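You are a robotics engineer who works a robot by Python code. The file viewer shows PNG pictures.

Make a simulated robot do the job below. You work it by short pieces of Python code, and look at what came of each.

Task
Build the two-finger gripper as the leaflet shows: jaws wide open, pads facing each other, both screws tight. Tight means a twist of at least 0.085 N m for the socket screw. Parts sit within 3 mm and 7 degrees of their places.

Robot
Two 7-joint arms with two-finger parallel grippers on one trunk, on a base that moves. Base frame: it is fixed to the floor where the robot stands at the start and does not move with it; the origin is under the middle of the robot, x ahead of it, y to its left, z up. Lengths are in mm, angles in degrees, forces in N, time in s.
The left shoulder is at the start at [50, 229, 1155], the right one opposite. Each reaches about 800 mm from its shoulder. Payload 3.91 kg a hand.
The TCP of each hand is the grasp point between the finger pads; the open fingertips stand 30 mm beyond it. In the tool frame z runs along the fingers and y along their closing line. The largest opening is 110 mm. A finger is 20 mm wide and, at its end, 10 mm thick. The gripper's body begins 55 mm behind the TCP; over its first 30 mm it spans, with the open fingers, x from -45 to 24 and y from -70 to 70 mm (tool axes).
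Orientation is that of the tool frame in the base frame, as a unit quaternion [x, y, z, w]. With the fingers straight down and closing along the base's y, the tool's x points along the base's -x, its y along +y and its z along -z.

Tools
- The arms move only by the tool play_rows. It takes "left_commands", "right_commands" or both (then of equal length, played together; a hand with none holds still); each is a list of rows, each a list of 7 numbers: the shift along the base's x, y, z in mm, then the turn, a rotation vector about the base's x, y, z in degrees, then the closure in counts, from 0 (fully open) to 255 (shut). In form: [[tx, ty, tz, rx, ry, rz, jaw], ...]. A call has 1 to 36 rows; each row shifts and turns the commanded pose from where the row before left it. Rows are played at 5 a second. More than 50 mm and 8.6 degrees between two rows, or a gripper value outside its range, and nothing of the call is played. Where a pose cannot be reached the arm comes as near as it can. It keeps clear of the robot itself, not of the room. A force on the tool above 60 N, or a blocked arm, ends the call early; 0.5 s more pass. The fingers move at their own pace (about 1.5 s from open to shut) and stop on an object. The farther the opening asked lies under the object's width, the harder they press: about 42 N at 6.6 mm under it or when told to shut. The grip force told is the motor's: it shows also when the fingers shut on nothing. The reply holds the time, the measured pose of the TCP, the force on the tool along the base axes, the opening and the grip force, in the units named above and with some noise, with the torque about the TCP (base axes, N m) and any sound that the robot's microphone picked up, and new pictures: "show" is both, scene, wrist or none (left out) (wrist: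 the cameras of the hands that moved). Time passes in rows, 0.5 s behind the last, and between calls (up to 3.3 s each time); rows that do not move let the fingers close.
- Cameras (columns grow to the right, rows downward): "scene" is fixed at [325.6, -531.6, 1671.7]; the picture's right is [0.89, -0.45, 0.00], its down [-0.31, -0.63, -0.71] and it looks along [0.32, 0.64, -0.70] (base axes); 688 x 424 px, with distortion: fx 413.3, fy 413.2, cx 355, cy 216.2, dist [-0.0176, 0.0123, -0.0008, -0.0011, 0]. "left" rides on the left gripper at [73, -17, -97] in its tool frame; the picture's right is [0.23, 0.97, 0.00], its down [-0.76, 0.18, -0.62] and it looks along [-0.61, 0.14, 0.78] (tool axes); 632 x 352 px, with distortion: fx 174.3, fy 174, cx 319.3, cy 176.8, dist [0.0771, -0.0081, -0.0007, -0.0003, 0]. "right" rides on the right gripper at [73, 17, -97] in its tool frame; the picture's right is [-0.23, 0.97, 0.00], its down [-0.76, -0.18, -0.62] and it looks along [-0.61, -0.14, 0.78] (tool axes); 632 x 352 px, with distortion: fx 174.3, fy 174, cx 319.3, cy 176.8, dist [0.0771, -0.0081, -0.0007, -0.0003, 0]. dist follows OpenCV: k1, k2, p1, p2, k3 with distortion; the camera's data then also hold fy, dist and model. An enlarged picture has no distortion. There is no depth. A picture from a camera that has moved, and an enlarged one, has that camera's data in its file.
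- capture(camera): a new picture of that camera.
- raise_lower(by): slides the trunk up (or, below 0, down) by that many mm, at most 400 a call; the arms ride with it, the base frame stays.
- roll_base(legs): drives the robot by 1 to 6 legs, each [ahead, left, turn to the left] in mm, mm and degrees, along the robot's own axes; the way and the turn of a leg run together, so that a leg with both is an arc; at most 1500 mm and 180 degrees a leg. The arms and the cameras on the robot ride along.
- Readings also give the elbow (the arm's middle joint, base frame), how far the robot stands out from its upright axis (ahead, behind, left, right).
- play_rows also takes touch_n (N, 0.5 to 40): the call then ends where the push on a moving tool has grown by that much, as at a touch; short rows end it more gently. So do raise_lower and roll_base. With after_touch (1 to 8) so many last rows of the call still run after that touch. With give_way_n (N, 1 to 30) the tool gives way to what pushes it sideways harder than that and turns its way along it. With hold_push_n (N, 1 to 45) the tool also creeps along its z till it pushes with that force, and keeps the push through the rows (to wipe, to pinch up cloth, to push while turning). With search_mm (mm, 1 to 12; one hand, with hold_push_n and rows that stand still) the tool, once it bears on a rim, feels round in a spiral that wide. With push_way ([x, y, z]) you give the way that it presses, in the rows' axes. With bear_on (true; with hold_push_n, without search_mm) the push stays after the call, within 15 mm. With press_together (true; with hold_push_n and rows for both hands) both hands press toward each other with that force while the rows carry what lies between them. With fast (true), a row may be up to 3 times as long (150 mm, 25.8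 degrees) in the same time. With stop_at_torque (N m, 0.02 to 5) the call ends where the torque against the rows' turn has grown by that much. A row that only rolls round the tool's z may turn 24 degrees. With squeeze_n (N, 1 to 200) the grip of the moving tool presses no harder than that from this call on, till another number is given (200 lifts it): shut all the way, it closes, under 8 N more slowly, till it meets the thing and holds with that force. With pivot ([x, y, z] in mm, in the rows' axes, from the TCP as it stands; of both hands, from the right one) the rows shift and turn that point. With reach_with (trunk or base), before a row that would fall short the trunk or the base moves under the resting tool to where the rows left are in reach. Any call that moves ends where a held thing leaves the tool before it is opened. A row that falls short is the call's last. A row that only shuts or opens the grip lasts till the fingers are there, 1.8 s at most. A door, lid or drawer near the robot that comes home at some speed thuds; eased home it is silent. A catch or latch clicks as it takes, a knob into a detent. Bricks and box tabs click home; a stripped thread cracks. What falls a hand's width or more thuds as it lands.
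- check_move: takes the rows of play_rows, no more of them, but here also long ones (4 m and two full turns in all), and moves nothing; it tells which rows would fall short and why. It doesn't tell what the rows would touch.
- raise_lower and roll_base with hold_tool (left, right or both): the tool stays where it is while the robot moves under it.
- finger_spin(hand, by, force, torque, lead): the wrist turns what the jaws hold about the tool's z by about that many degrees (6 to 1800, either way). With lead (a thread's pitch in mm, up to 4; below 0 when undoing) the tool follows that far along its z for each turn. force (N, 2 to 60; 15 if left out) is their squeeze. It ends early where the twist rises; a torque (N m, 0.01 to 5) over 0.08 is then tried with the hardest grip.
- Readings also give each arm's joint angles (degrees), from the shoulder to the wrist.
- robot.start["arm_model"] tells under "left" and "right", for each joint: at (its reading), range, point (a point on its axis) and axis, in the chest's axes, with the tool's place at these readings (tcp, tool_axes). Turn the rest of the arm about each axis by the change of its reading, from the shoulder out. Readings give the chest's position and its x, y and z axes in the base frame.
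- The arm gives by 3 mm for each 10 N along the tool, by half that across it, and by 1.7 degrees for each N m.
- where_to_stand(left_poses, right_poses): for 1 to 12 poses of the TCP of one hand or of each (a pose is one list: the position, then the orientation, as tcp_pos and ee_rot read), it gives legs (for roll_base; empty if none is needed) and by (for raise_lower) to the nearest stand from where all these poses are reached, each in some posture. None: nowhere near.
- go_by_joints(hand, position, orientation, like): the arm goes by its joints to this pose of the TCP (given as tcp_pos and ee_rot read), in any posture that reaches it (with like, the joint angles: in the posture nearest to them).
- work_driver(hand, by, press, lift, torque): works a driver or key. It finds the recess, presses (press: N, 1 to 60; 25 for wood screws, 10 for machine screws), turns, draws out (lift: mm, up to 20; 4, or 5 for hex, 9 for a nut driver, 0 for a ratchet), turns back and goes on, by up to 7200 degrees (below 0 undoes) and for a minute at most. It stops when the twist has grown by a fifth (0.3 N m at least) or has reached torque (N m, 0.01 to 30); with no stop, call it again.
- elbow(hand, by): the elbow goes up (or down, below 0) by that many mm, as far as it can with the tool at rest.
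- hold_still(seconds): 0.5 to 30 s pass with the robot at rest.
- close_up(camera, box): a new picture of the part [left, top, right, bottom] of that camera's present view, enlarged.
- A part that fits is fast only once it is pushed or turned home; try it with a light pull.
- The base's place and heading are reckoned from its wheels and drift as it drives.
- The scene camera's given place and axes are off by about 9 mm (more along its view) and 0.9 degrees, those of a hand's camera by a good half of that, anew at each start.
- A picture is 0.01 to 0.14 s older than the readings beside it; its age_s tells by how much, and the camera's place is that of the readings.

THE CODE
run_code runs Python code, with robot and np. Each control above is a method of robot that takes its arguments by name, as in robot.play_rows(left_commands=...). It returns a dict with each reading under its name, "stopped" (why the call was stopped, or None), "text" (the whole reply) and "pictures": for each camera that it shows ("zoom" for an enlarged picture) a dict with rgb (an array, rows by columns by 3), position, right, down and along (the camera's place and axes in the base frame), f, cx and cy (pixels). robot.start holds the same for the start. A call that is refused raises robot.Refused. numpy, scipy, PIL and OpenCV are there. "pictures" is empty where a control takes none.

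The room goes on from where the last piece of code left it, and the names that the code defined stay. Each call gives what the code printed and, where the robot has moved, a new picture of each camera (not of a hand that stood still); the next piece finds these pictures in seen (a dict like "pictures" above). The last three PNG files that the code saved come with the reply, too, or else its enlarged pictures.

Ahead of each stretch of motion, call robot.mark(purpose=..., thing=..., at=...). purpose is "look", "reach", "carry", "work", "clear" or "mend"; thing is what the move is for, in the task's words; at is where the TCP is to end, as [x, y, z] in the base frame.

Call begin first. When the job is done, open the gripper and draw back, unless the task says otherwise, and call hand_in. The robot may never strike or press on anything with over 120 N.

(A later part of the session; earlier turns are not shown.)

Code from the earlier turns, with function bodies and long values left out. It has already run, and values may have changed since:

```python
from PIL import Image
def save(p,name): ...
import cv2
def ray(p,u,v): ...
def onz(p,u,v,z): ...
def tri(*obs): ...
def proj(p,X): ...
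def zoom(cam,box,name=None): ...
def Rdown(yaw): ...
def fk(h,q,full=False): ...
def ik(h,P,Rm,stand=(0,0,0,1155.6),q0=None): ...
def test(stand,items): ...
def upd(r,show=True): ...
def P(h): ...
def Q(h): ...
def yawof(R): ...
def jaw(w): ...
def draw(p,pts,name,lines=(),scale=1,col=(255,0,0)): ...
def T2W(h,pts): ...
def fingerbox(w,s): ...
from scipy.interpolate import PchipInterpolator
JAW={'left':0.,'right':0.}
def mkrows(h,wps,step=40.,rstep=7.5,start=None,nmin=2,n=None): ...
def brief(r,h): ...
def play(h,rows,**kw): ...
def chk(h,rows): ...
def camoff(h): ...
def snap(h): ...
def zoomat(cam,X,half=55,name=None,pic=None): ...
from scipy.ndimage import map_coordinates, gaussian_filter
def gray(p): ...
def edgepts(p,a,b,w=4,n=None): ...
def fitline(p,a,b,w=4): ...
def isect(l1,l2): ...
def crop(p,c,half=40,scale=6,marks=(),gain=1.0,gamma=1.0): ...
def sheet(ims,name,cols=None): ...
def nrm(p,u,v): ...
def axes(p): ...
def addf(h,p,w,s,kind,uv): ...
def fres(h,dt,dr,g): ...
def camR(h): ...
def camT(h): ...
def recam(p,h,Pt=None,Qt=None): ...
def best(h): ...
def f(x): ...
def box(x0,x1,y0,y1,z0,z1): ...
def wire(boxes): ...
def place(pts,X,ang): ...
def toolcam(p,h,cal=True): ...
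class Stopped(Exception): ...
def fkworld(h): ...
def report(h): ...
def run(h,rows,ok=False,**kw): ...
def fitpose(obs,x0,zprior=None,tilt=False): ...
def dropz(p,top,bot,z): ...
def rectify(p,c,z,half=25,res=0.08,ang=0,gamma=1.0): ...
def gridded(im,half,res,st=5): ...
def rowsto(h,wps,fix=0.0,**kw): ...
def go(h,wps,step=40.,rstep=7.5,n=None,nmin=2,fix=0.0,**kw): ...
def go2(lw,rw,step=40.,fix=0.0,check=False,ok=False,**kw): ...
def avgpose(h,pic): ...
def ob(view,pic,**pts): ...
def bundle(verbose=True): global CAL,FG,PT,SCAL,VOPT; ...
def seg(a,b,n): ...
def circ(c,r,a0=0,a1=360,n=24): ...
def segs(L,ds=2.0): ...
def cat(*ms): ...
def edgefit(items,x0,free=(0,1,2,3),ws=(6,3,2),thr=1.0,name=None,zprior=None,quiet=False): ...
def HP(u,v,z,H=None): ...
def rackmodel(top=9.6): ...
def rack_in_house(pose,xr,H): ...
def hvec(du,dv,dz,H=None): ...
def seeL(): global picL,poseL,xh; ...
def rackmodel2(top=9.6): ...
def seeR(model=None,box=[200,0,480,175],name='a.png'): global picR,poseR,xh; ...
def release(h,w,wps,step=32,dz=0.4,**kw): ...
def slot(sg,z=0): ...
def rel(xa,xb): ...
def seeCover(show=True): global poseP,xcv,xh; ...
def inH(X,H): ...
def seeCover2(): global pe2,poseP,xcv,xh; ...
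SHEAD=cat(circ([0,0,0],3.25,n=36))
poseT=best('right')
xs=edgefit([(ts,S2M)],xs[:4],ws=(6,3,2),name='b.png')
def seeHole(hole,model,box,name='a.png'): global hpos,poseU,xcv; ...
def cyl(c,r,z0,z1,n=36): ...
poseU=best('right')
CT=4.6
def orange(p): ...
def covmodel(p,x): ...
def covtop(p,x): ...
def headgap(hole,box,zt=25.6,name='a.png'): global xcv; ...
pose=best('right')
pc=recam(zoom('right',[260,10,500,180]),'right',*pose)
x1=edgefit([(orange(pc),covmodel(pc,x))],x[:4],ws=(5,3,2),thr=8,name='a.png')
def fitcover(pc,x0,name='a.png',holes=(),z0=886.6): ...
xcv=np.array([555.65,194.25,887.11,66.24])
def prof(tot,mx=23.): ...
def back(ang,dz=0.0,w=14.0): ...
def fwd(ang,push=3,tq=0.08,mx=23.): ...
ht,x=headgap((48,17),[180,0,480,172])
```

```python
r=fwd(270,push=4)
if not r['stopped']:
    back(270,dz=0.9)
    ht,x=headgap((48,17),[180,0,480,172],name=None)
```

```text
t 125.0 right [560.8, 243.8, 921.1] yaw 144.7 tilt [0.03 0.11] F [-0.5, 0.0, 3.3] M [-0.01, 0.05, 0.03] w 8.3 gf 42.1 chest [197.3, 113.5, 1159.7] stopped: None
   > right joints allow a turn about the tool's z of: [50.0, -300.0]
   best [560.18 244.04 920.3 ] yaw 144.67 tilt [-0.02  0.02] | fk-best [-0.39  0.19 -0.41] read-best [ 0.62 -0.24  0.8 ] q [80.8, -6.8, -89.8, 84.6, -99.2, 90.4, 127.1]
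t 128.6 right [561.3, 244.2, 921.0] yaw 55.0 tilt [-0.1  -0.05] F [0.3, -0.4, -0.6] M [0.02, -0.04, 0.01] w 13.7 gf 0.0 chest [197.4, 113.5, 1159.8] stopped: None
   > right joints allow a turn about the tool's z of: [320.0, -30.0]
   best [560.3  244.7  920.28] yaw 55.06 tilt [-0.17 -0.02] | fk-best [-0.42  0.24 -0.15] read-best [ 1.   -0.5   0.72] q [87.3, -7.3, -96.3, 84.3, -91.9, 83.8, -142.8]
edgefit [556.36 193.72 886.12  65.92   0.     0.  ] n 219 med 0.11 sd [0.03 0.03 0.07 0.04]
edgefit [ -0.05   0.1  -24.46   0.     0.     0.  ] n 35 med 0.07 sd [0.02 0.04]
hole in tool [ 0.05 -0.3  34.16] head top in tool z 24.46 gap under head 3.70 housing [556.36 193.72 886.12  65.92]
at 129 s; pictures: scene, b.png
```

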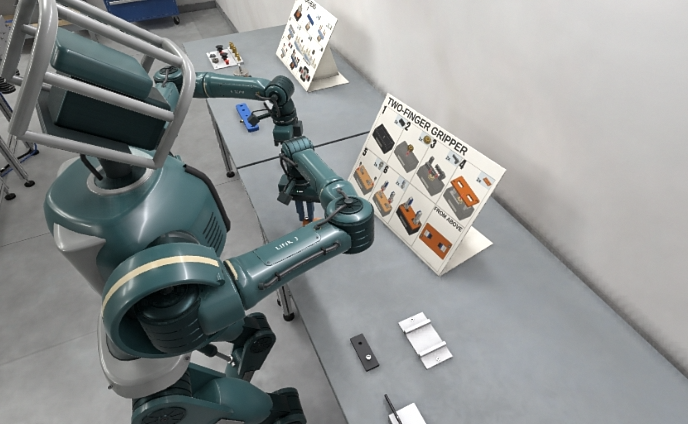

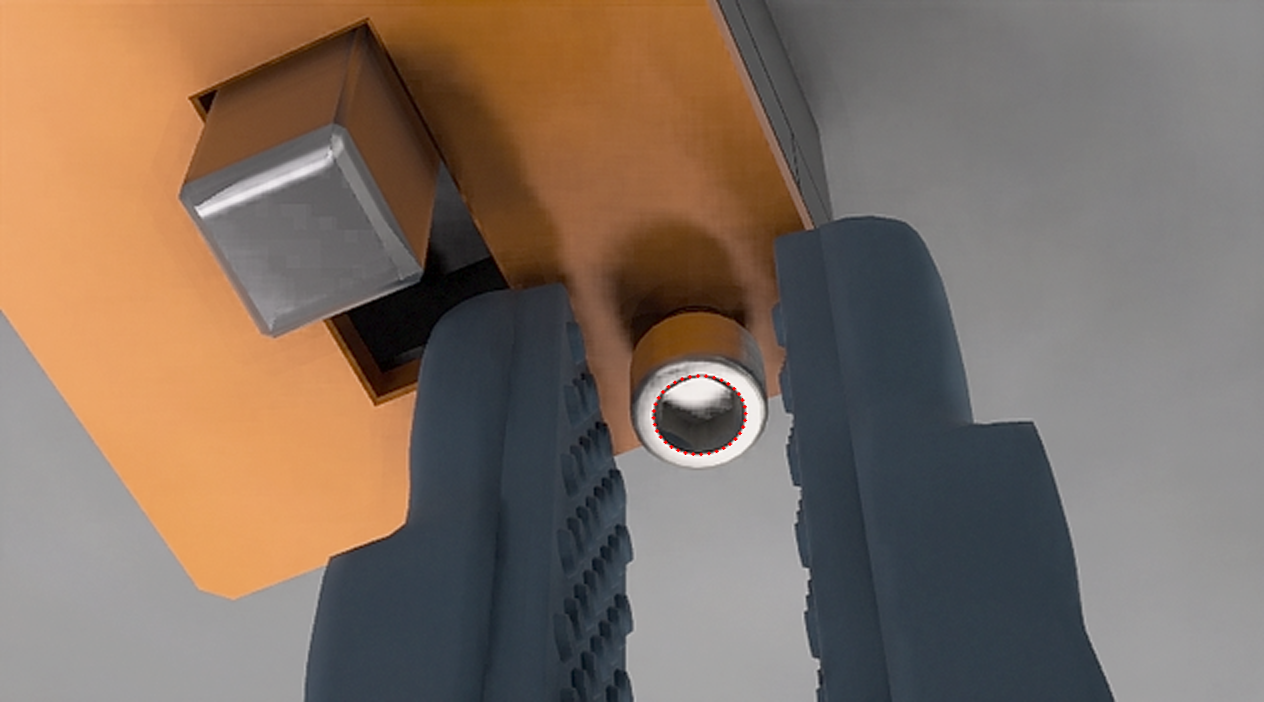

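```python
for k in range(3):
    r=fwd(270,push=3)
    if r['stopped']: break
    back(270,dz=0.7+min(0.6,max(0,(25.6+x[2]))))
    ht,x=headgap((48,17),[180,0,480,172],zt=-x[2],name=None)
    if abs(xcv[3]-66)>4 or np.abs(ht[:2]).max()>1.2: break
```

```text
t 132.9 right [559.7, 244.1, 920.3] yaw 144.7 tilt [-0.03 -0.11] F [0.7, 0.6, 3.5] M [-0.08, 0.01, -0.04] w 8.6 gf 41.8 chest [197.3, 113.5, 1159.8] stopped: None
   > right joints allow a turn about the tool's z of: [40.0, -300.0]
   best [558.91 244.54 919.24] yaw 144.80 tilt [-0.12 -0.18] | fk-best [-0.04  0.17 -0.22] read-best [ 0.79 -0.44  1.06] q [83.6, -7.1, -92.8, 84.4, -96.0, 87.6, 127.4]
t 136.6 right [559.9, 244.1, 919.8] yaw 55.0 tilt [0.25 0.26] F [0.0, 0.3, 0.3] M [0.0, -0.03, -0.01] w 13.2 gf 0.0 chest [197.4, 113.5, 1159.8] stopped: None
   > right joints allow a turn about the tool's z of: [310.0, -30.0]
   best [560.06 243.43 919.68] yaw 54.98 tilt [0.24 0.29] | fk-best [ 0.17 -0.06 -0.11] read-best [-0.16  0.67  0.12] q [88.0, -6.9, -97.1, 85.1, -91.7, 82.7, -142.3]
edgefit [556.66 193.66 886.25  65.84   0.     0.  ] n 210 med 0.17 sd [0.04 0.03 0.09 0.04]
edgefit [  1.     0.3  -24.52   0.     0.     0.  ] n 35 med 0.05 sd [0.02 0.04]
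hole in tool [-1.   -0.01 33.44] head top in tool z 24.52 gap under head 2.91 housing [556.66 193.66 886.25  65.84]
t 140.9 right [559.8, 243.2, 919.1] yaw 144.5 tilt [ 0.07 -0.14] F [0.9, -1.2, 2.9] M [-0.06, 0.01, -0.02] w 8.6 gf 42.2 chest [197.4, 113.4, 1159.8] stopped: None
   > right joints allow a turn about the tool's z of: [40.0, -300.0]
   best [560.23 243.22 919.21] yaw 144.48 tilt [ 0.14 -0.15] | fk-best [-0.01  0.21 -0.21] read-best [-0.43 -0.02 -0.11] q [85.1, -6.9, -94.3, 84.7, -94.7, 86.0, 127.9]
t 144.3 right [560.4, 243.0, 920.2] yaw 55.2 tilt [-0.    0.26] F [-0.7, 0.1, -0.2] M [0.0, 0.03, 0.01] w 13.6 gf 0.0 chest [197.4, 113.5, 1159.8] stopped: None
   > right joints allow a turn about the tool's z of: [310.0, -30.0]
   best [559.54 244.07 920.53] yaw 55.20 tilt [-0.09  0.28] | fk-best [-0.4   0.21  0.16] read-best [ 0.86 -1.07 -0.33] q [88.3, -7.1, -97.2, 84.9, -91.0, 82.6, -142.6]
edgefit [556.19 192.5  886.36  66.06   0.     0.  ] n 215 med 0.19 sd [0.04 0.03 0.09 0.04]
edgefit [ -0.43  -0.68 -25.64   0.     0.     0.  ] n 32 med 0.09 sd [0.02 0.04]
hole in tool [ 0.43 -1.08 34.16] head top in tool z 25.64 gap under head 2.52 housing [556.19 192.5  886.36  66.06]
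t 148.4 right [560.1, 244.3, 919.3] yaw 144.8 tilt [-0.03 -0.11] F [0.2, -0.2, 2.8] M [-0.06, 0.03, 0.02] w 8.4 gf 41.6 chest [197.2, 113.5, 1159.8] stopped: None
   > right joints allow a turn about the tool's z of: [40.0, -300.0]
   best [560.03 244.39 919.44] yaw 144.85 tilt [-0.06 -0.07] | fk-best [-0.27  0.03  0.13] read-best [ 0.07 -0.09 -0.14] q [85.9, -7.1, -95.0, 84.5, -93.6, 85.2, 127.5]
t 152.3 right [562.3, 243.4, 918.9] yaw 55.0 tilt [-0.21  0.15] F [-0.6, -0.1, 0.3] M [-0.01, -0.02, 0.0] w 13.5 gf 0.1 chest [197.4, 113.5, 1159.8] stopped: None
   > right joints allow a turn about the tool's z of: [310.0, -30.0]
   best [561.05 243.58 918.98] yaw 54.99 tilt [-0.13  0.1 ] | fk-best [-0.3   0.22  0.07] read-best [ 1.25 -0.18 -0.08] q [88.4, -7.2, -97.6, 84.5, -90.8, 82.4, -142.7]
edgefit [556.84 192.99 886.26  65.64   0.     0.  ] n 203 med 0.15 sd [0.03 0.03 0.09 0.04]
edgefit [  0.18   0.27 -25.03   0.     0.     0.  ] n 35 med 0.09 sd [0.02 0.04]
hole in tool [-0.18 -0.09 32.72] head top in tool z 25.03 gap under head 1.69 housing [556.84 192.99 886.26  65.64]
at 152 s; pictures: scene, b.png
```

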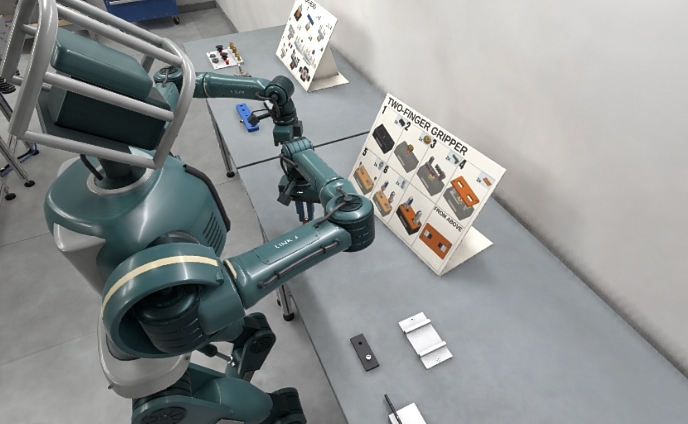

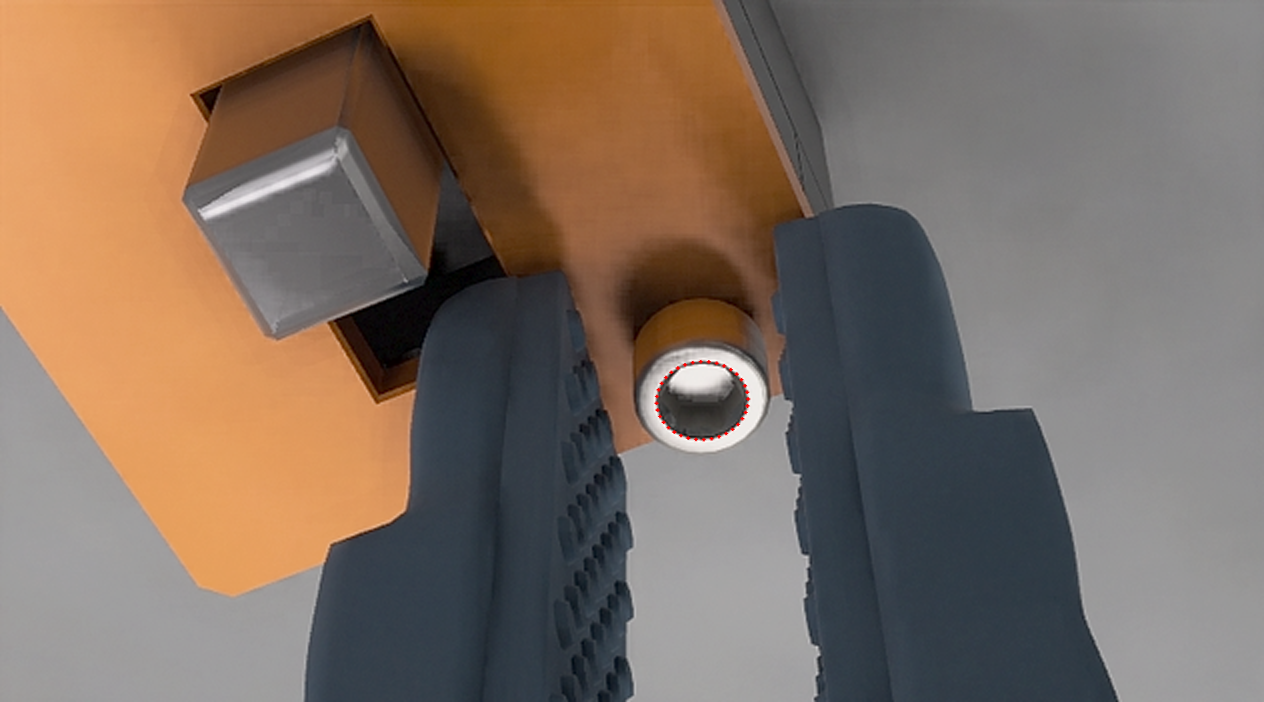

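```python
run('right',[[0,0,0.6,0,0,0,jaw(14)]]) if False else None
rows=[[0,0,0.6,0,0,0,jaw(14)],[0,0,0,0,0,0,255]]+[[0,0,0,0,0,-float(t),255] for t in prof(250,22)]
r=run('right',rows,ok=True,stop_at_torque=0.07)
ht,x=headgap((48,17),[260,10,500,180],zt=25.6)
W_h2=zoomat('right',HP(-48,-17,884,xcv),52,'c.png')
```

```text
t 156.0 right [558.7, 245.4, 919.4] yaw 164.8 tilt [-0.1   0.13] F [-0.1, 0.7, 0.6] M [0.07, -0.03, 0.02] w 8.4 gf 41.5 chest [197.5, 113.7, 1159.8] stopped: None
   > right joints allow a turn about the tool's z of: [60.0, -280.0]
   best [558.53 244.74 919.59] yaw 164.80 tilt [-0.15  0.11] | fk-best [-0.06 -0.28  0.01] read-best [ 0.17  0.66 -0.19] q [87.0, -7.1, -96.1, 84.8, -92.3, 83.9, 107.8]
edgefit [554.57 194.21 887.09  66.24   0.     0.  ] n 208 med 0.26 sd [0.04 0.03 0.08 0.04]
edgefit [  0.14  -0.04 -24.94   0.     0.     0.  ] n 32 med 0.55 sd [0.03 0.07]
hole in tool [-0.14 -0.16 32.5 ] head top in tool z 24.94 gap under head 1.57 housing [554.57 194.21 887.09  66.24]
at 156 s; pictures: scene, right, a.png, b.png, c.png
```

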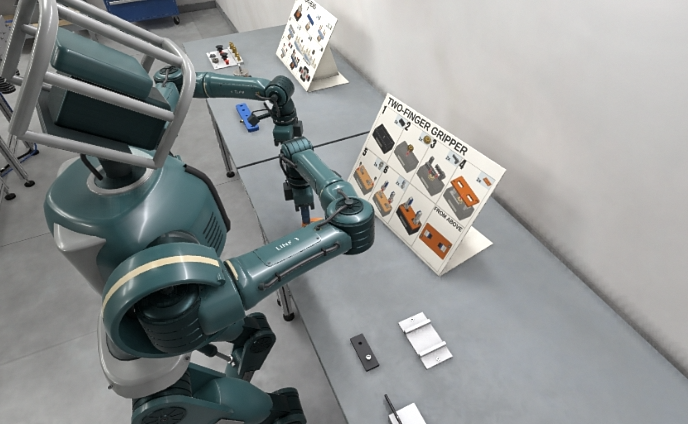

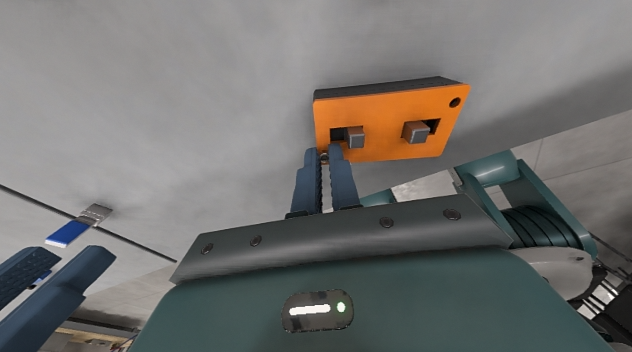

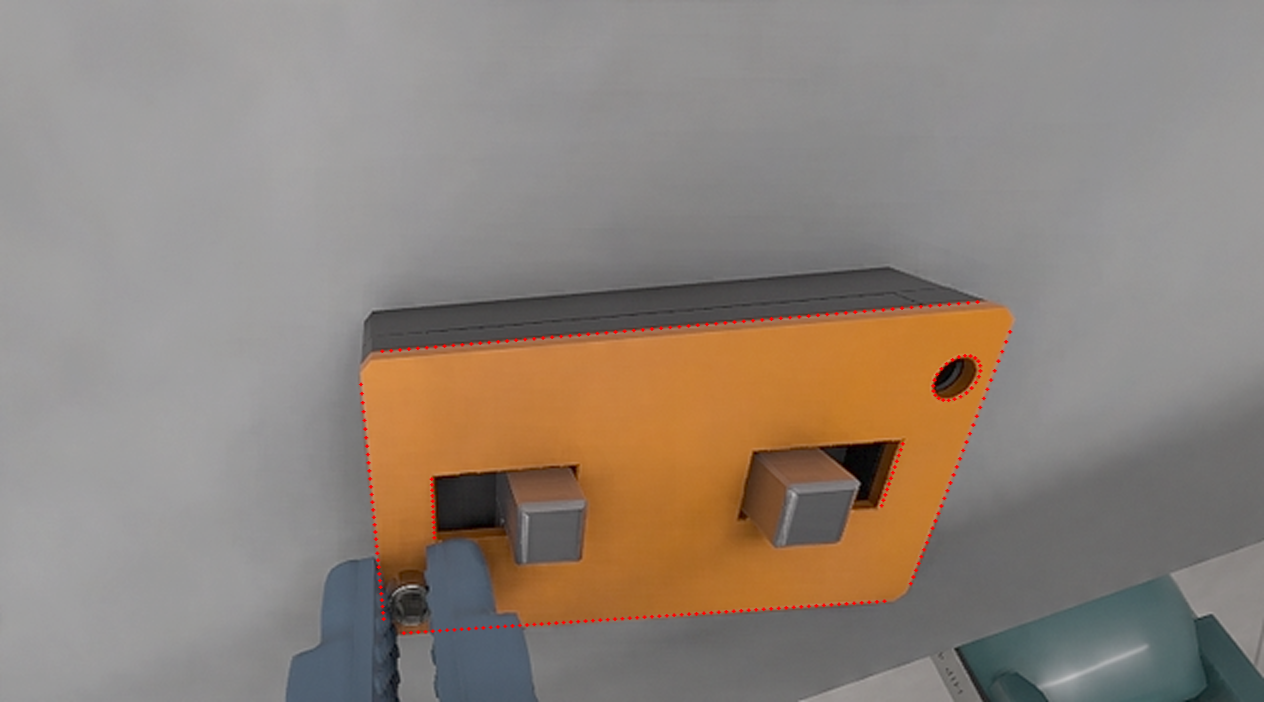

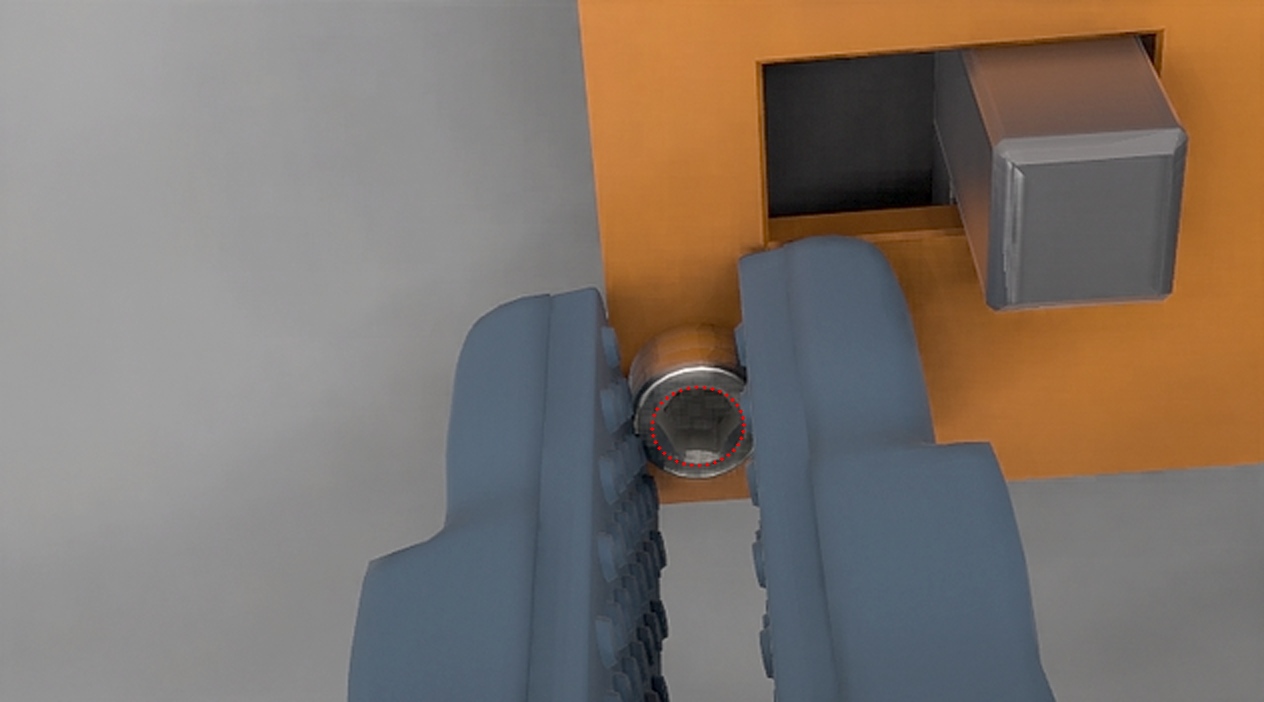

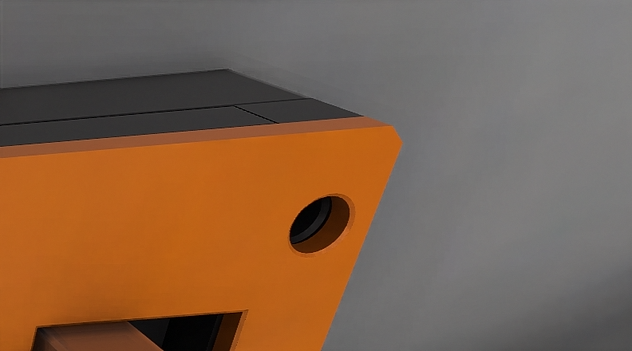

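```python
pose=best('right');wh=recam(W_h2,'right',*pose)
c=HP(-48,-17,0,xcv)
sheet([gridded(rectify(wh,c,xcv[2],7,.025,ang=xcv[3],gamma=.5),7,.025,1),gridded(rectify(wh,c,xcv[2]-CT,7,.025,ang=xcv[3],gamma=.45),7,.025,1)],'c.png')
CV=xcv[:4].copy()
def rowsyaw(h,wps,y0,start=None,step=36.,rstep=8.0):
    """like mkrows but with unwrapped yaw angles; wps: (pos,yaw,w)"""
    pb=best(h)[0] if start is None else np.array(start,float)
    ps=np.array([pb]+[w[0] for w in wps],float);ys=np.array([y0]+[w[1] for w in wps],float);js=[JAW[h]]+[jaw(w[2]) for w in wps]
    d=np.maximum(np.maximum(np.linalg.norm(np.diff(ps,axis=0),axis=1)/step,np.abs(np.diff(ys))/rstep),1e-3);s=np.r_[0,np.cumsum(d)]
    fp=PchipInterpolator(s,ps);fy=PchipInterpolator(s,ys);N=int(np.ceil(s[-1]))+1
    while True:
        v=np.minimum(1,np.minimum(np.arange(N)+0.7,N-np.arange(N)-0.4)/2.2);t=np.r_[0,np.cumsum(v)]/v.sum()*s[-1];t[-1]=s[-1]
        dp=np.diff(fp(t),axis=0);dy=np.diff(fy(t));jj=np.interp(t,s,js)[1:]
        if np.linalg.norm(dp,axis=1).max()<49.5 and np.abs(dy).max()<8.55: return [[*map(float,dp[i]),0.,0.,float(dy[i]),float(jj[i])] for i in range(N)]
        N+=1
pb=pose[0];JAW['right']=jaw(15)
rows=[[0,0,0,0,0,0,jaw(15)],[0,0,6,0,0,0,jaw(15)],[0,0,14,0,0,4,jaw(15)]]+rowsyaw('right',[([556,190,958],-165,18),([545,0,960],-85,20),([533.7,-167.7,908],-15,20)],yawof(pose[1])-360+4,start=pb+[0,0,20])
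print(len(rows));chk('right',rows[:36])
```

```text
27
27 rows: every row is in reach
at 156 s; pictures: scene, c.png
```

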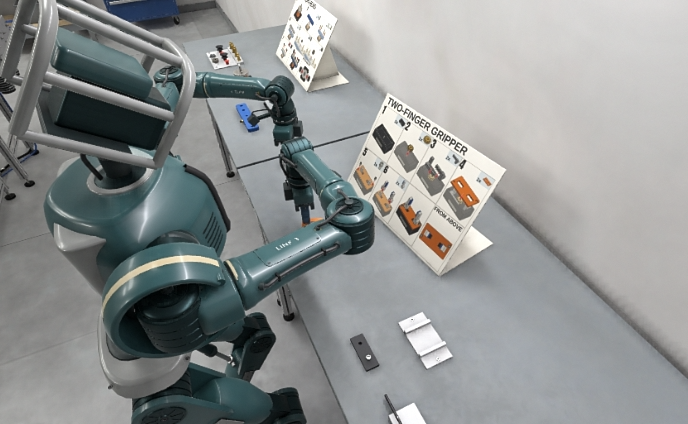

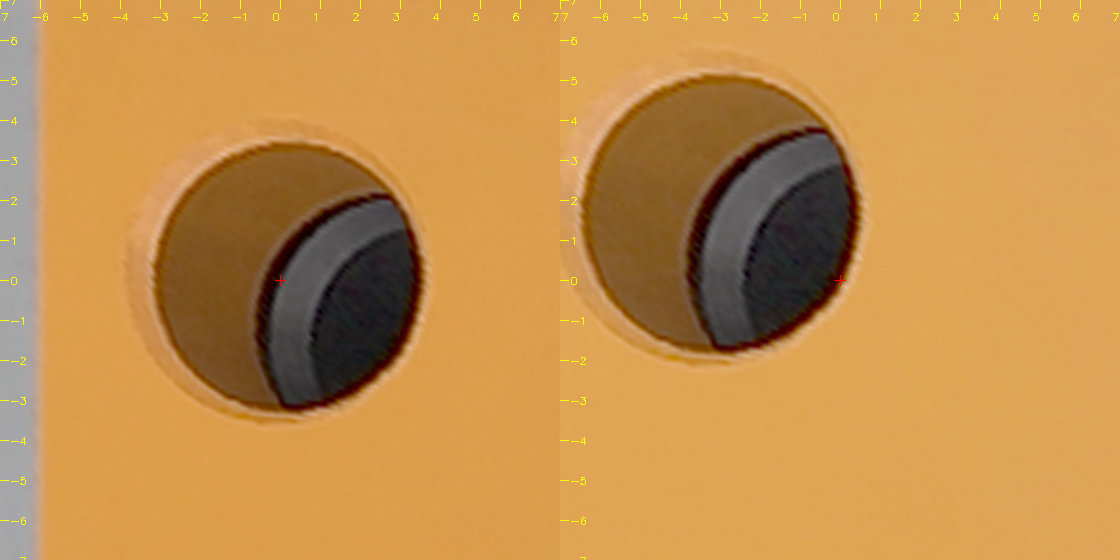

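```python
robot.mark(purpose='reach',thing='second screw',at=[533.6,-167.7,890])
run('right',rows)
PLATE=None
def seeScrew():
    global xs,poseT
    poseT=best('right');ts=recam(zoomat('right',[533.6,-167.7,862],52),'right',*poseT)
    xs=edgefit([(ts,SHEAD)],[xs[0],xs[1],864.5,0],free=(0,1),ws=(12,6,3,2),name='b.png');d=xs[:3]-poseT[0];print('head top - tcp',d,'in tool',poseT[1].inv().apply(d));return d
xs=np.array([533.6,-167.6,864.5]);d=seeScrew()
```

```text
t 162.1 right [534.8, -168.5, 908.8] yaw -14.9 tilt [0.26 0.2 ] F [-0.8, -0.6, 0.4] M [0.0, -0.02, 0.06] w 19.4 gf 0.0 chest [197.4, 113.6, 1159.8] stopped: None
   > right joints allow a turn about the tool's z of: [280.0, -60.0]
   best [ 534.34 -167.92  908.17] yaw -15.03 tilt [0.19 0.26] | fk-best [-0.35  0.09 -0.38] read-best [ 0.46 -0.58  0.63] q [84.6, 73.7, -97.6, 129.5, -99.4, 80.8, -107.9]
edgefit [ 534.6  -167.82  864.5     0.      0.      0.  ] n 34 med 0.17 sd [0.03 0.02]
head top - tcp [  0.26   0.1  -43.67] in tool [-0.13 -0.06 43.67]
at 162 s; pictures: scene, right, b.png
```

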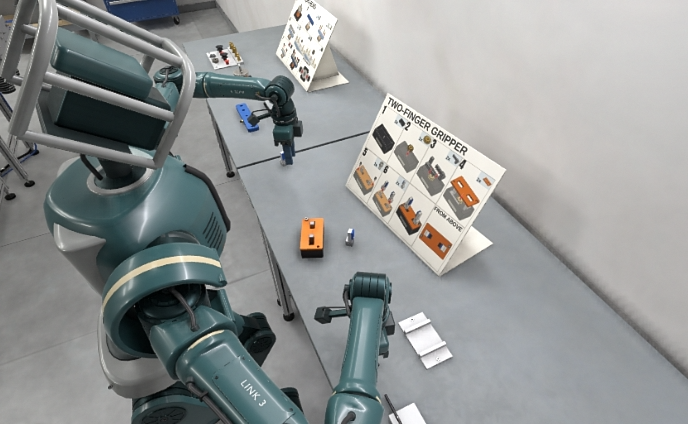

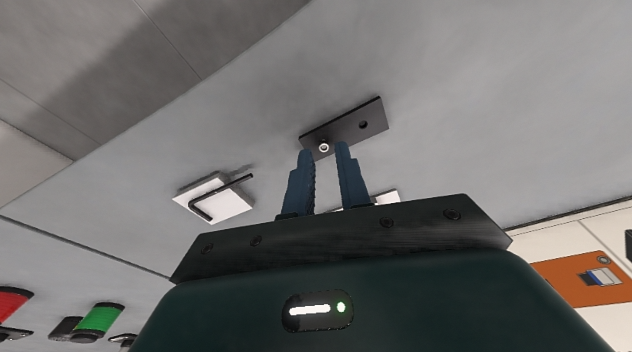

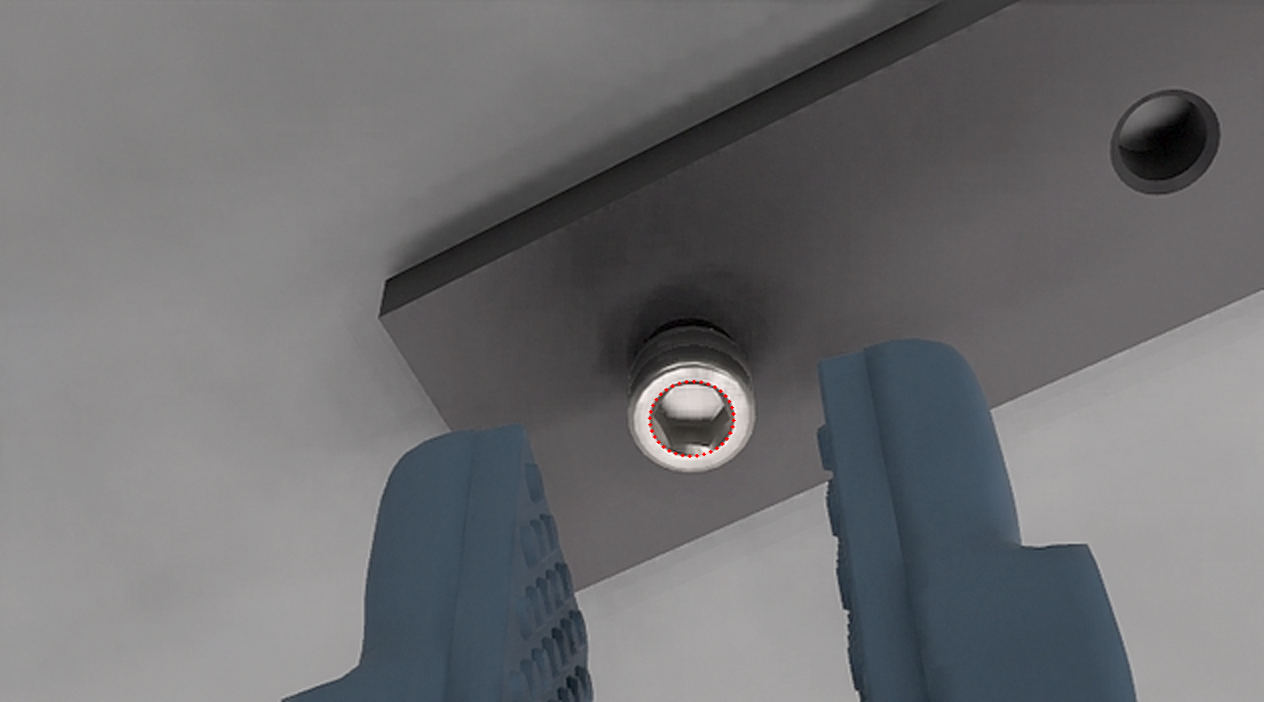

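```python
run('right',[[0.1,0,-4,0,0,0,jaw(18)],[0,0,-7,0,0,0,jaw(17)],[0,0,-5,0,0,0,jaw(15)],[0,0,-2.5,0,0,0,jaw(15)]])
d=seeScrew()
```

```text
t 163.1 right [533.8, -166.1, 890.4] yaw -14.9 tilt [0.14 0.21] F [0.2, 0.4, -0.6] M [-0.04, 0.01, -0.02] w 14.4 gf 0.2 chest [196.8, 114.4, 1158.3] stopped: None
   > right joints allow a turn about the tool's z of: [280.0, -60.0]
   best [ 533.96 -166.99  889.88] yaw -14.94 tilt [0.11 0.25] | fk-best [ 0.09 -0.02 -0.41] read-best [-0.16  0.89  0.52] q [85.9, 72.7, -102.6, 128.6, -101.4, 77.7, -107.4]
edgefit [ 533.91 -167.73  864.5     0.      0.      0.  ] n 32 med 0.20 sd [0.03 0.02]
head top - tcp [ -0.04  -0.74 -25.38] in tool [-0.13 -0.84 25.38]
at 163 s; pictures: scene, right, b.png
```

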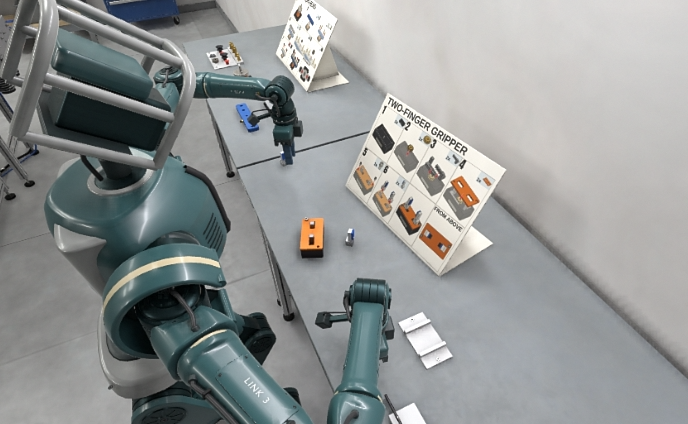

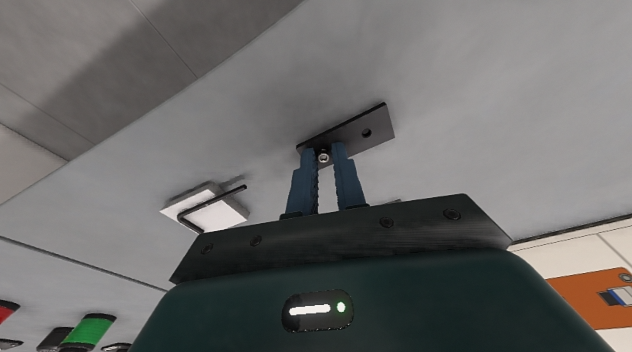

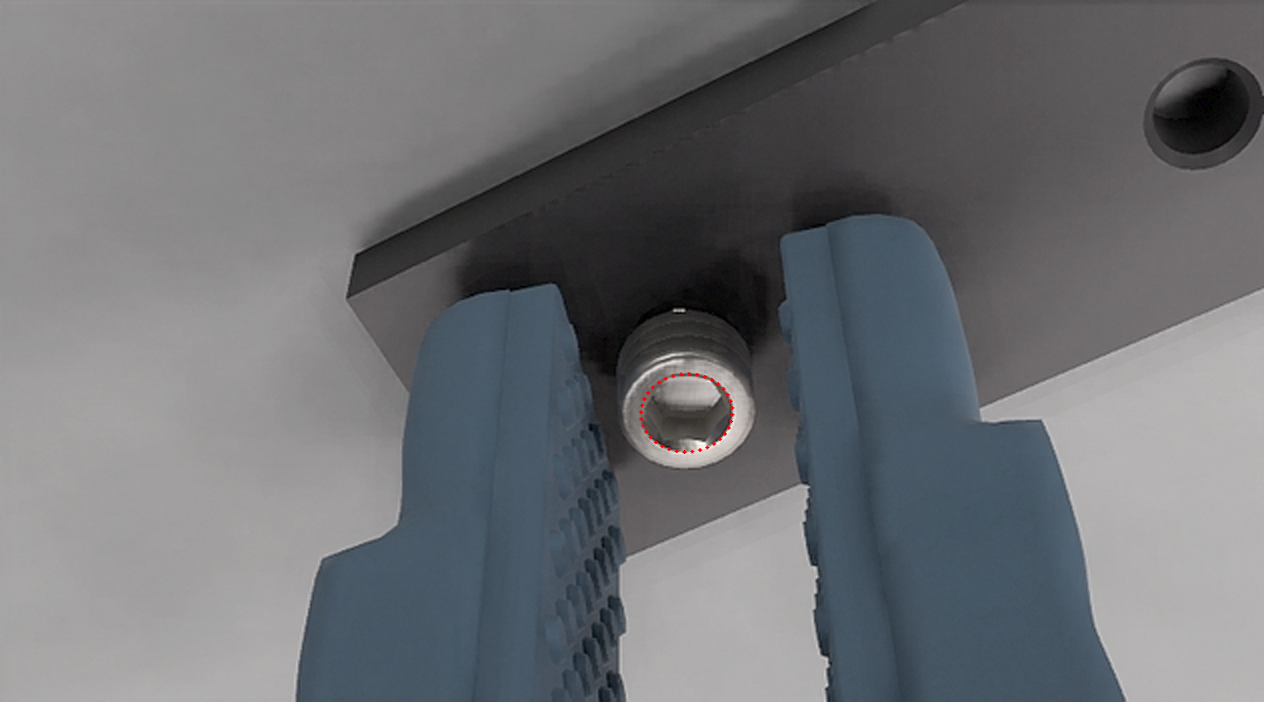

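```python
run('right',[[-0.1,-0.4,0,0,0,0,jaw(12)],[0,0,0,0,0,0,255],[0,0,0,0,0,0,255]])
robot.mark(purpose='carry',thing='second screw',at=HP(-48,-17,921,CV).tolist())
pb,Qb=best('right')
rows=[[0,0,3,0,0,0,255],[0,0,7,0,0,0,255]]+rowsyaw('right',[([535,-158,925],-12,0),([545,30,948],25,0),(HP(-54,-15,946,CV),48,0),(HP(-48,-17,933,CV),50,0)],yawof(Qb),start=pb+[0,0,10],step=32);chk('right',rows)
run('right',rows)
us=recam(zoomat('right',T2W('right',[0,0,36]),52,'c.png'),'right',[0,0,0],0)
x=edgefit([(us,SHEAD)],[0,0,-25.4,0],free=(0,1),ws=(5,3,2));STIP=np.array([-x[0],x[1],39.9]);print(STIP)
def seeHole2(hole=(-48,-17),box=[230,105,400,235]):
    global poseU,xcv
    poseU=best('right');pc=recam(zoom('right',box),'right',*poseU)
    xcv=fitcover(pc,xcv,'a.png',holes=(hole,))
    hpos=HP(*hole,xcv[2],xcv);tip=poseU[0]+poseU[1].apply(STIP);print('hole',hpos,'hole - tip',hpos-tip,'in tool',poseU[1].inv().apply(hpos-poseU[0]));return hpos-tip
d=seeHole2()
```

```text
t 164.1 right [535.1, -169.0, 889.4] yaw -14.9 tilt [0.26 0.2 ] F [-0.2, 0.2, 0.4] M [-0.01, 0.02, 0.0] w 8.4 gf 41.6 chest [196.8, 114.4, 1158.3] stopped: None
   > right joints allow a turn about the tool's z of: [280.0, -60.0]
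   best [ 534.9  -168.61  889.79] yaw -14.96 tilt [0.16 0.28] | fk-best [-0.44  0.43  0.05] read-best [ 0.2  -0.39 -0.39] q [85.9, 72.9, -102.5, 128.5, -101.3, 77.7, -107.7]
14 rows: every row is in reach
t 167.3 right [551.5, 144.5, 931.3] yaw 50.2 tilt [-0.15  0.06] F [-0.1, -0.1, 0.5] M [-0.01, 0.01, -0.03] w 8.4 gf 42.4 chest [196.7, 113.8, 1161.9] stopped: None
   > right joints allow a turn about the tool's z of: [310.0, -30.0]
   best [550.57 145.24 932.28] yaw 50.18 tilt [-0.18  0.05] | fk-best [-0.13  0.34  0.47] read-best [ 0.93 -0.74 -0.98] q [87.8, 11.3, -95.0, 105.5, -93.4, 85.3, -135.3]
edgefit [ -0.6  -0.2 -25.4   0.    0.    0. ] n 35 med 0.18 sd [0.03 0.02]
[ 0.6 -0.2 39.9]
edgefit [555.51 193.77 887.43  65.88   0.     0.  ] n 171 med 0.08 sd [0.03 0.07 0.12 0.04]
hole [551.42 143.02 887.43] hole - tip [ 1.2  -1.67 -4.95] in tool [ 1.11 -2.21 44.84]
at 167 s; pictures: scene, right, c.png, a.png
```

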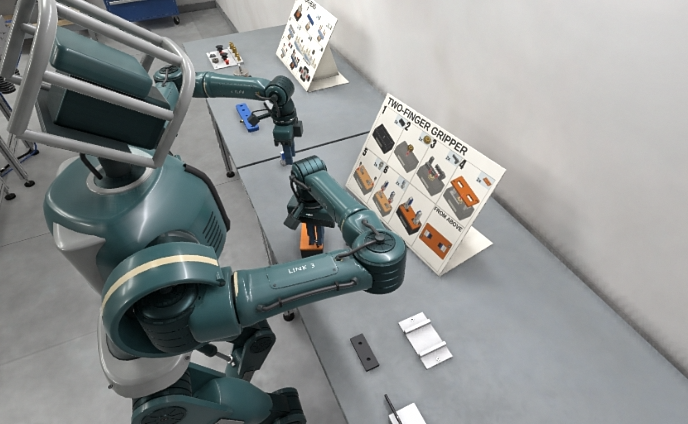

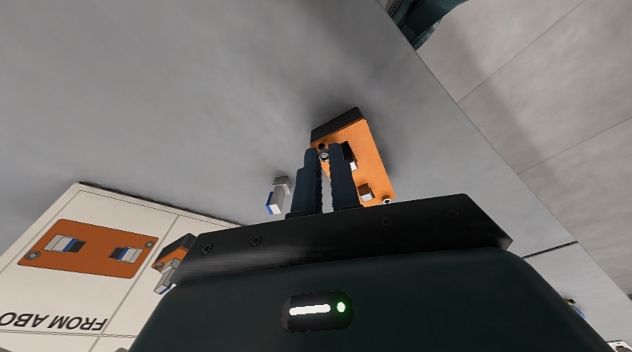

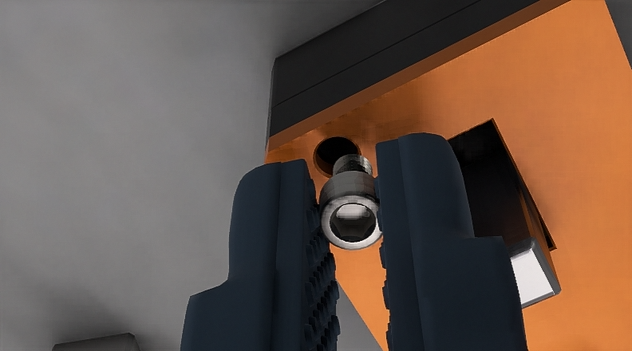

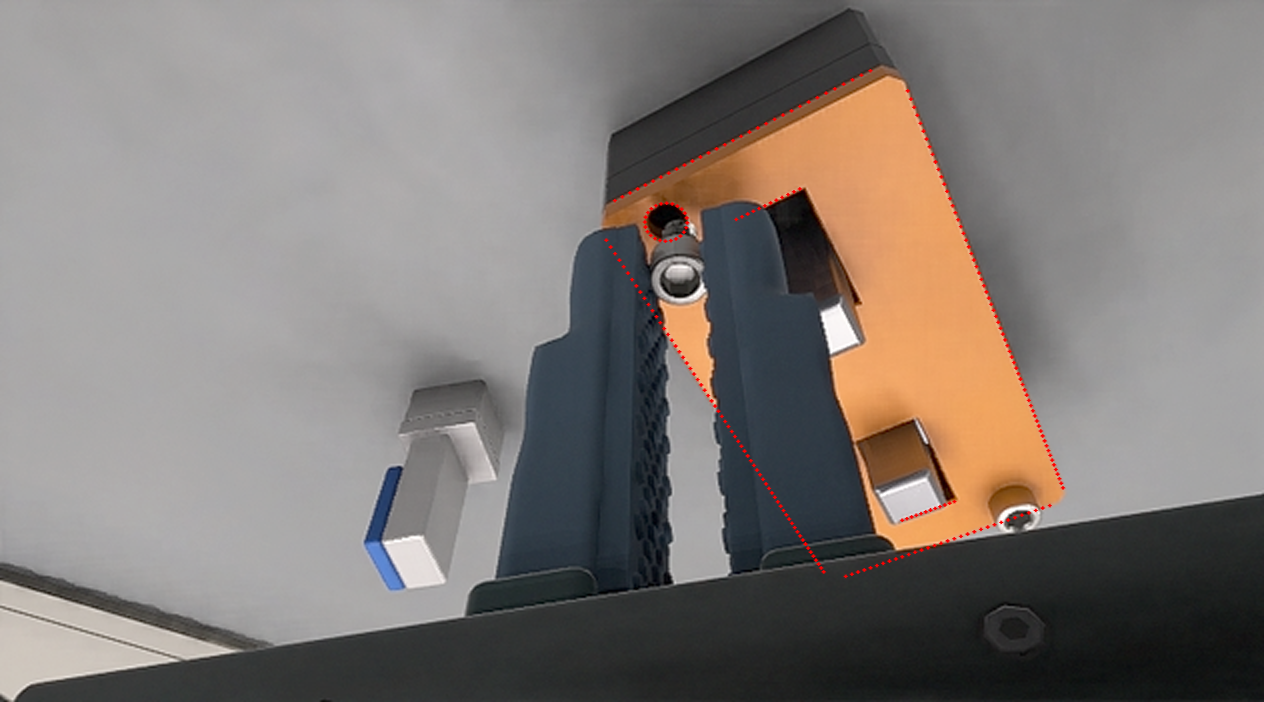

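```python
def screwover(us,x,tip,name):
    h_,hl=cyl(x,5,x[2],x[2]-6);s_,sl=cyl(tip,3,tip[2],tip[2]+.01)
    uv=proj(us,[x[:3]])[0]
    im=crop(us,(uv[0],uv[1]-30),60,6,gamma=.6);x0,y0=int(uv[0]-60),int(uv[1]-30-60)
    for q in proj(us,np.vstack([h_,s_[:36]])): cv2.circle(im,(int((q[0]-x0)*6),int((q[1]-y0)*6)),1,(255,0,0),-1)
    Image.fromarray(im).save(name)
screwover(us,x,[x[0],x[1],-39.9],'a.png')
ph=recam(zoomat('right',T2W('right',[0,0,36]),52),'right',*poseU)
xh_=edgefit([(ph,circ([0,0,0],3.7,120,330,30))],[551.8,143.3,886.6,0],free=(0,1),ws=(4,2),name='b.png');print(poseU[1].inv().apply(xh_[:3]-poseU[0]))
```

```text
edgefit [551.96 143.47 886.6    0.     0.     0.  ] n 30 med 0.13 sd [0.03 0.02]
[ 0.41 -2.33 45.67]
at 167 s; pictures: a.png, b.png
```

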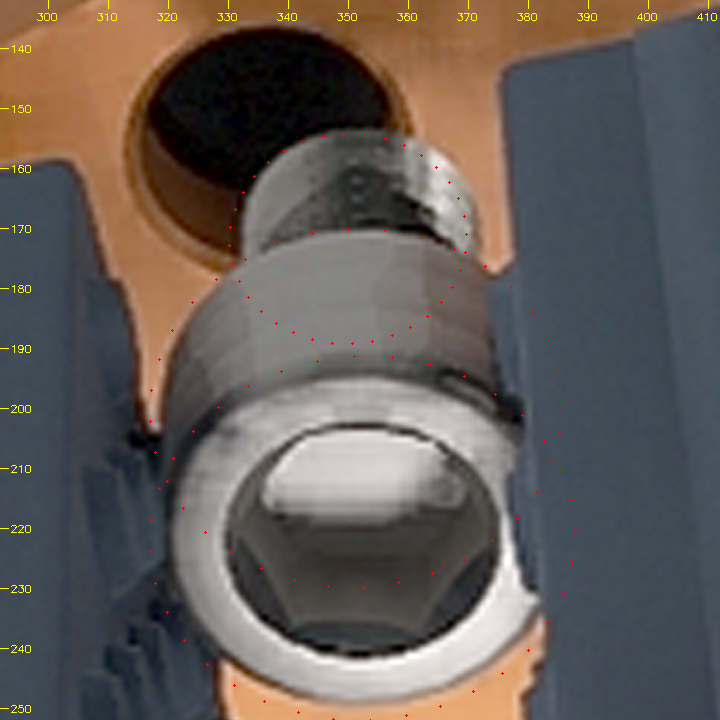

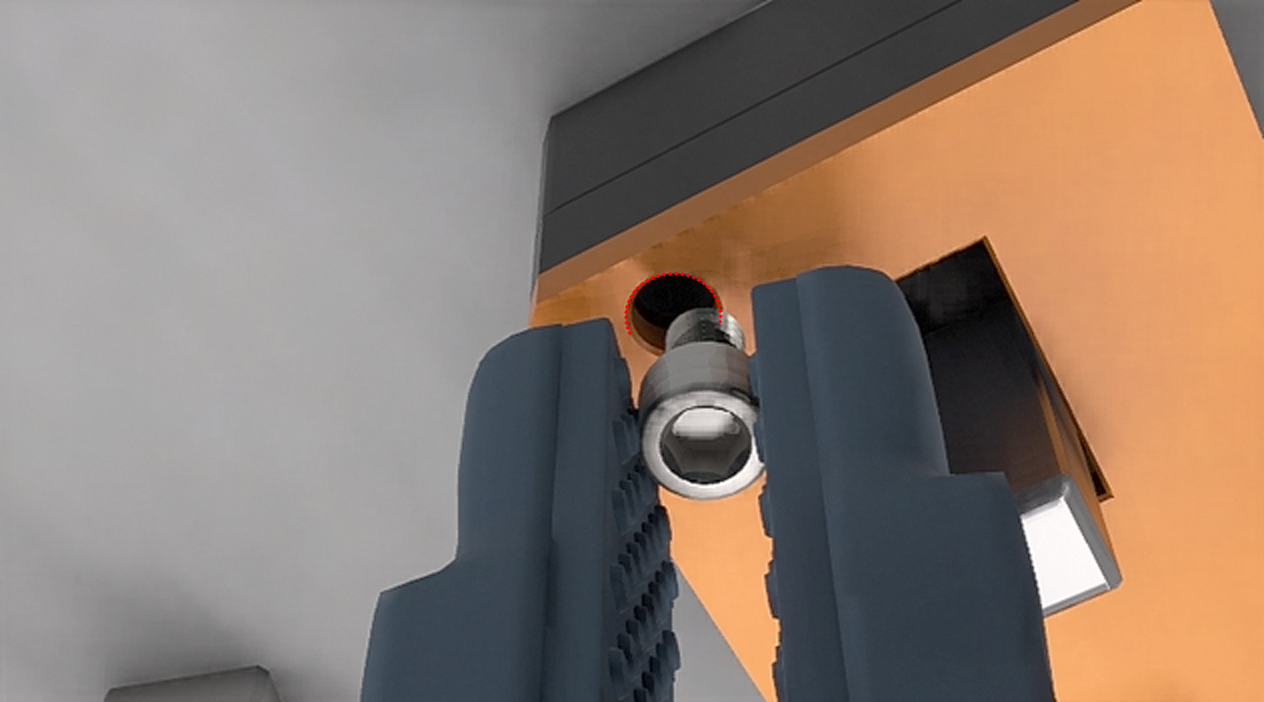

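```python
STIP=np.array([0.6,0.05,39.9])
def seeHole3():
    global xh_,poseU
    poseU=best('right');ph=recam(zoomat('right',T2W('right',[0,0,36]),52),'right',*poseU)
    d=seeHole2()
    xh_=edgefit([(ph,circ([0,0,0],3.7,150,300,30))],[*HP(-48,-17,0,xcv)[:2],886.7,0],free=(0,1),ws=(5,2),name='b.png')
    tip=poseU[0]+poseU[1].apply(STIP);print('circle: hole-tip',xh_[:3]-tip)
run('right',[[1.0,-0.7,-2,0,0,0,255],[0.3,-0.2,-1.6,0,0,0,255]])
seeHole3()
```

```text
t 167.9 right [552.0, 144.0, 928.6] yaw 50.1 tilt [-0.15  0.06] F [0.1, 0.6, 0.4] M [-0.01, -0.01, -0.02] w 8.4 gf 41.8 chest [196.7, 113.8, 1161.9] stopped: None
   > right joints allow a turn about the tool's z of: [310.0, -30.0]
   best [552.64 144.14 929.04] yaw 50.07 tilt [-0.14  0.05] | fk-best [0.11 0.28 0.33] read-best [-0.64 -0.14 -0.44] q [87.5, 11.5, -95.3, 105.2, -93.8, 85.0, -135.7]
edgefit [555.33 193.53 887.89  65.86   0.     0.  ] n 162 med 0.07 sd [0.03 0.06 0.11 0.04]
hole [551.21 142.78 887.89] hole - tip [-0.91 -0.97 -1.25] in tool [ 1.93  0.12 41.15]
edgefit [551.8  143.41 886.7    0.     0.     0.  ] n 30 med 0.17 sd [0.03 0.03]
circle: hole-tip [-0.33 -0.34 -2.44]
at 168 s; pictures: scene, right, a.png, b.png
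```

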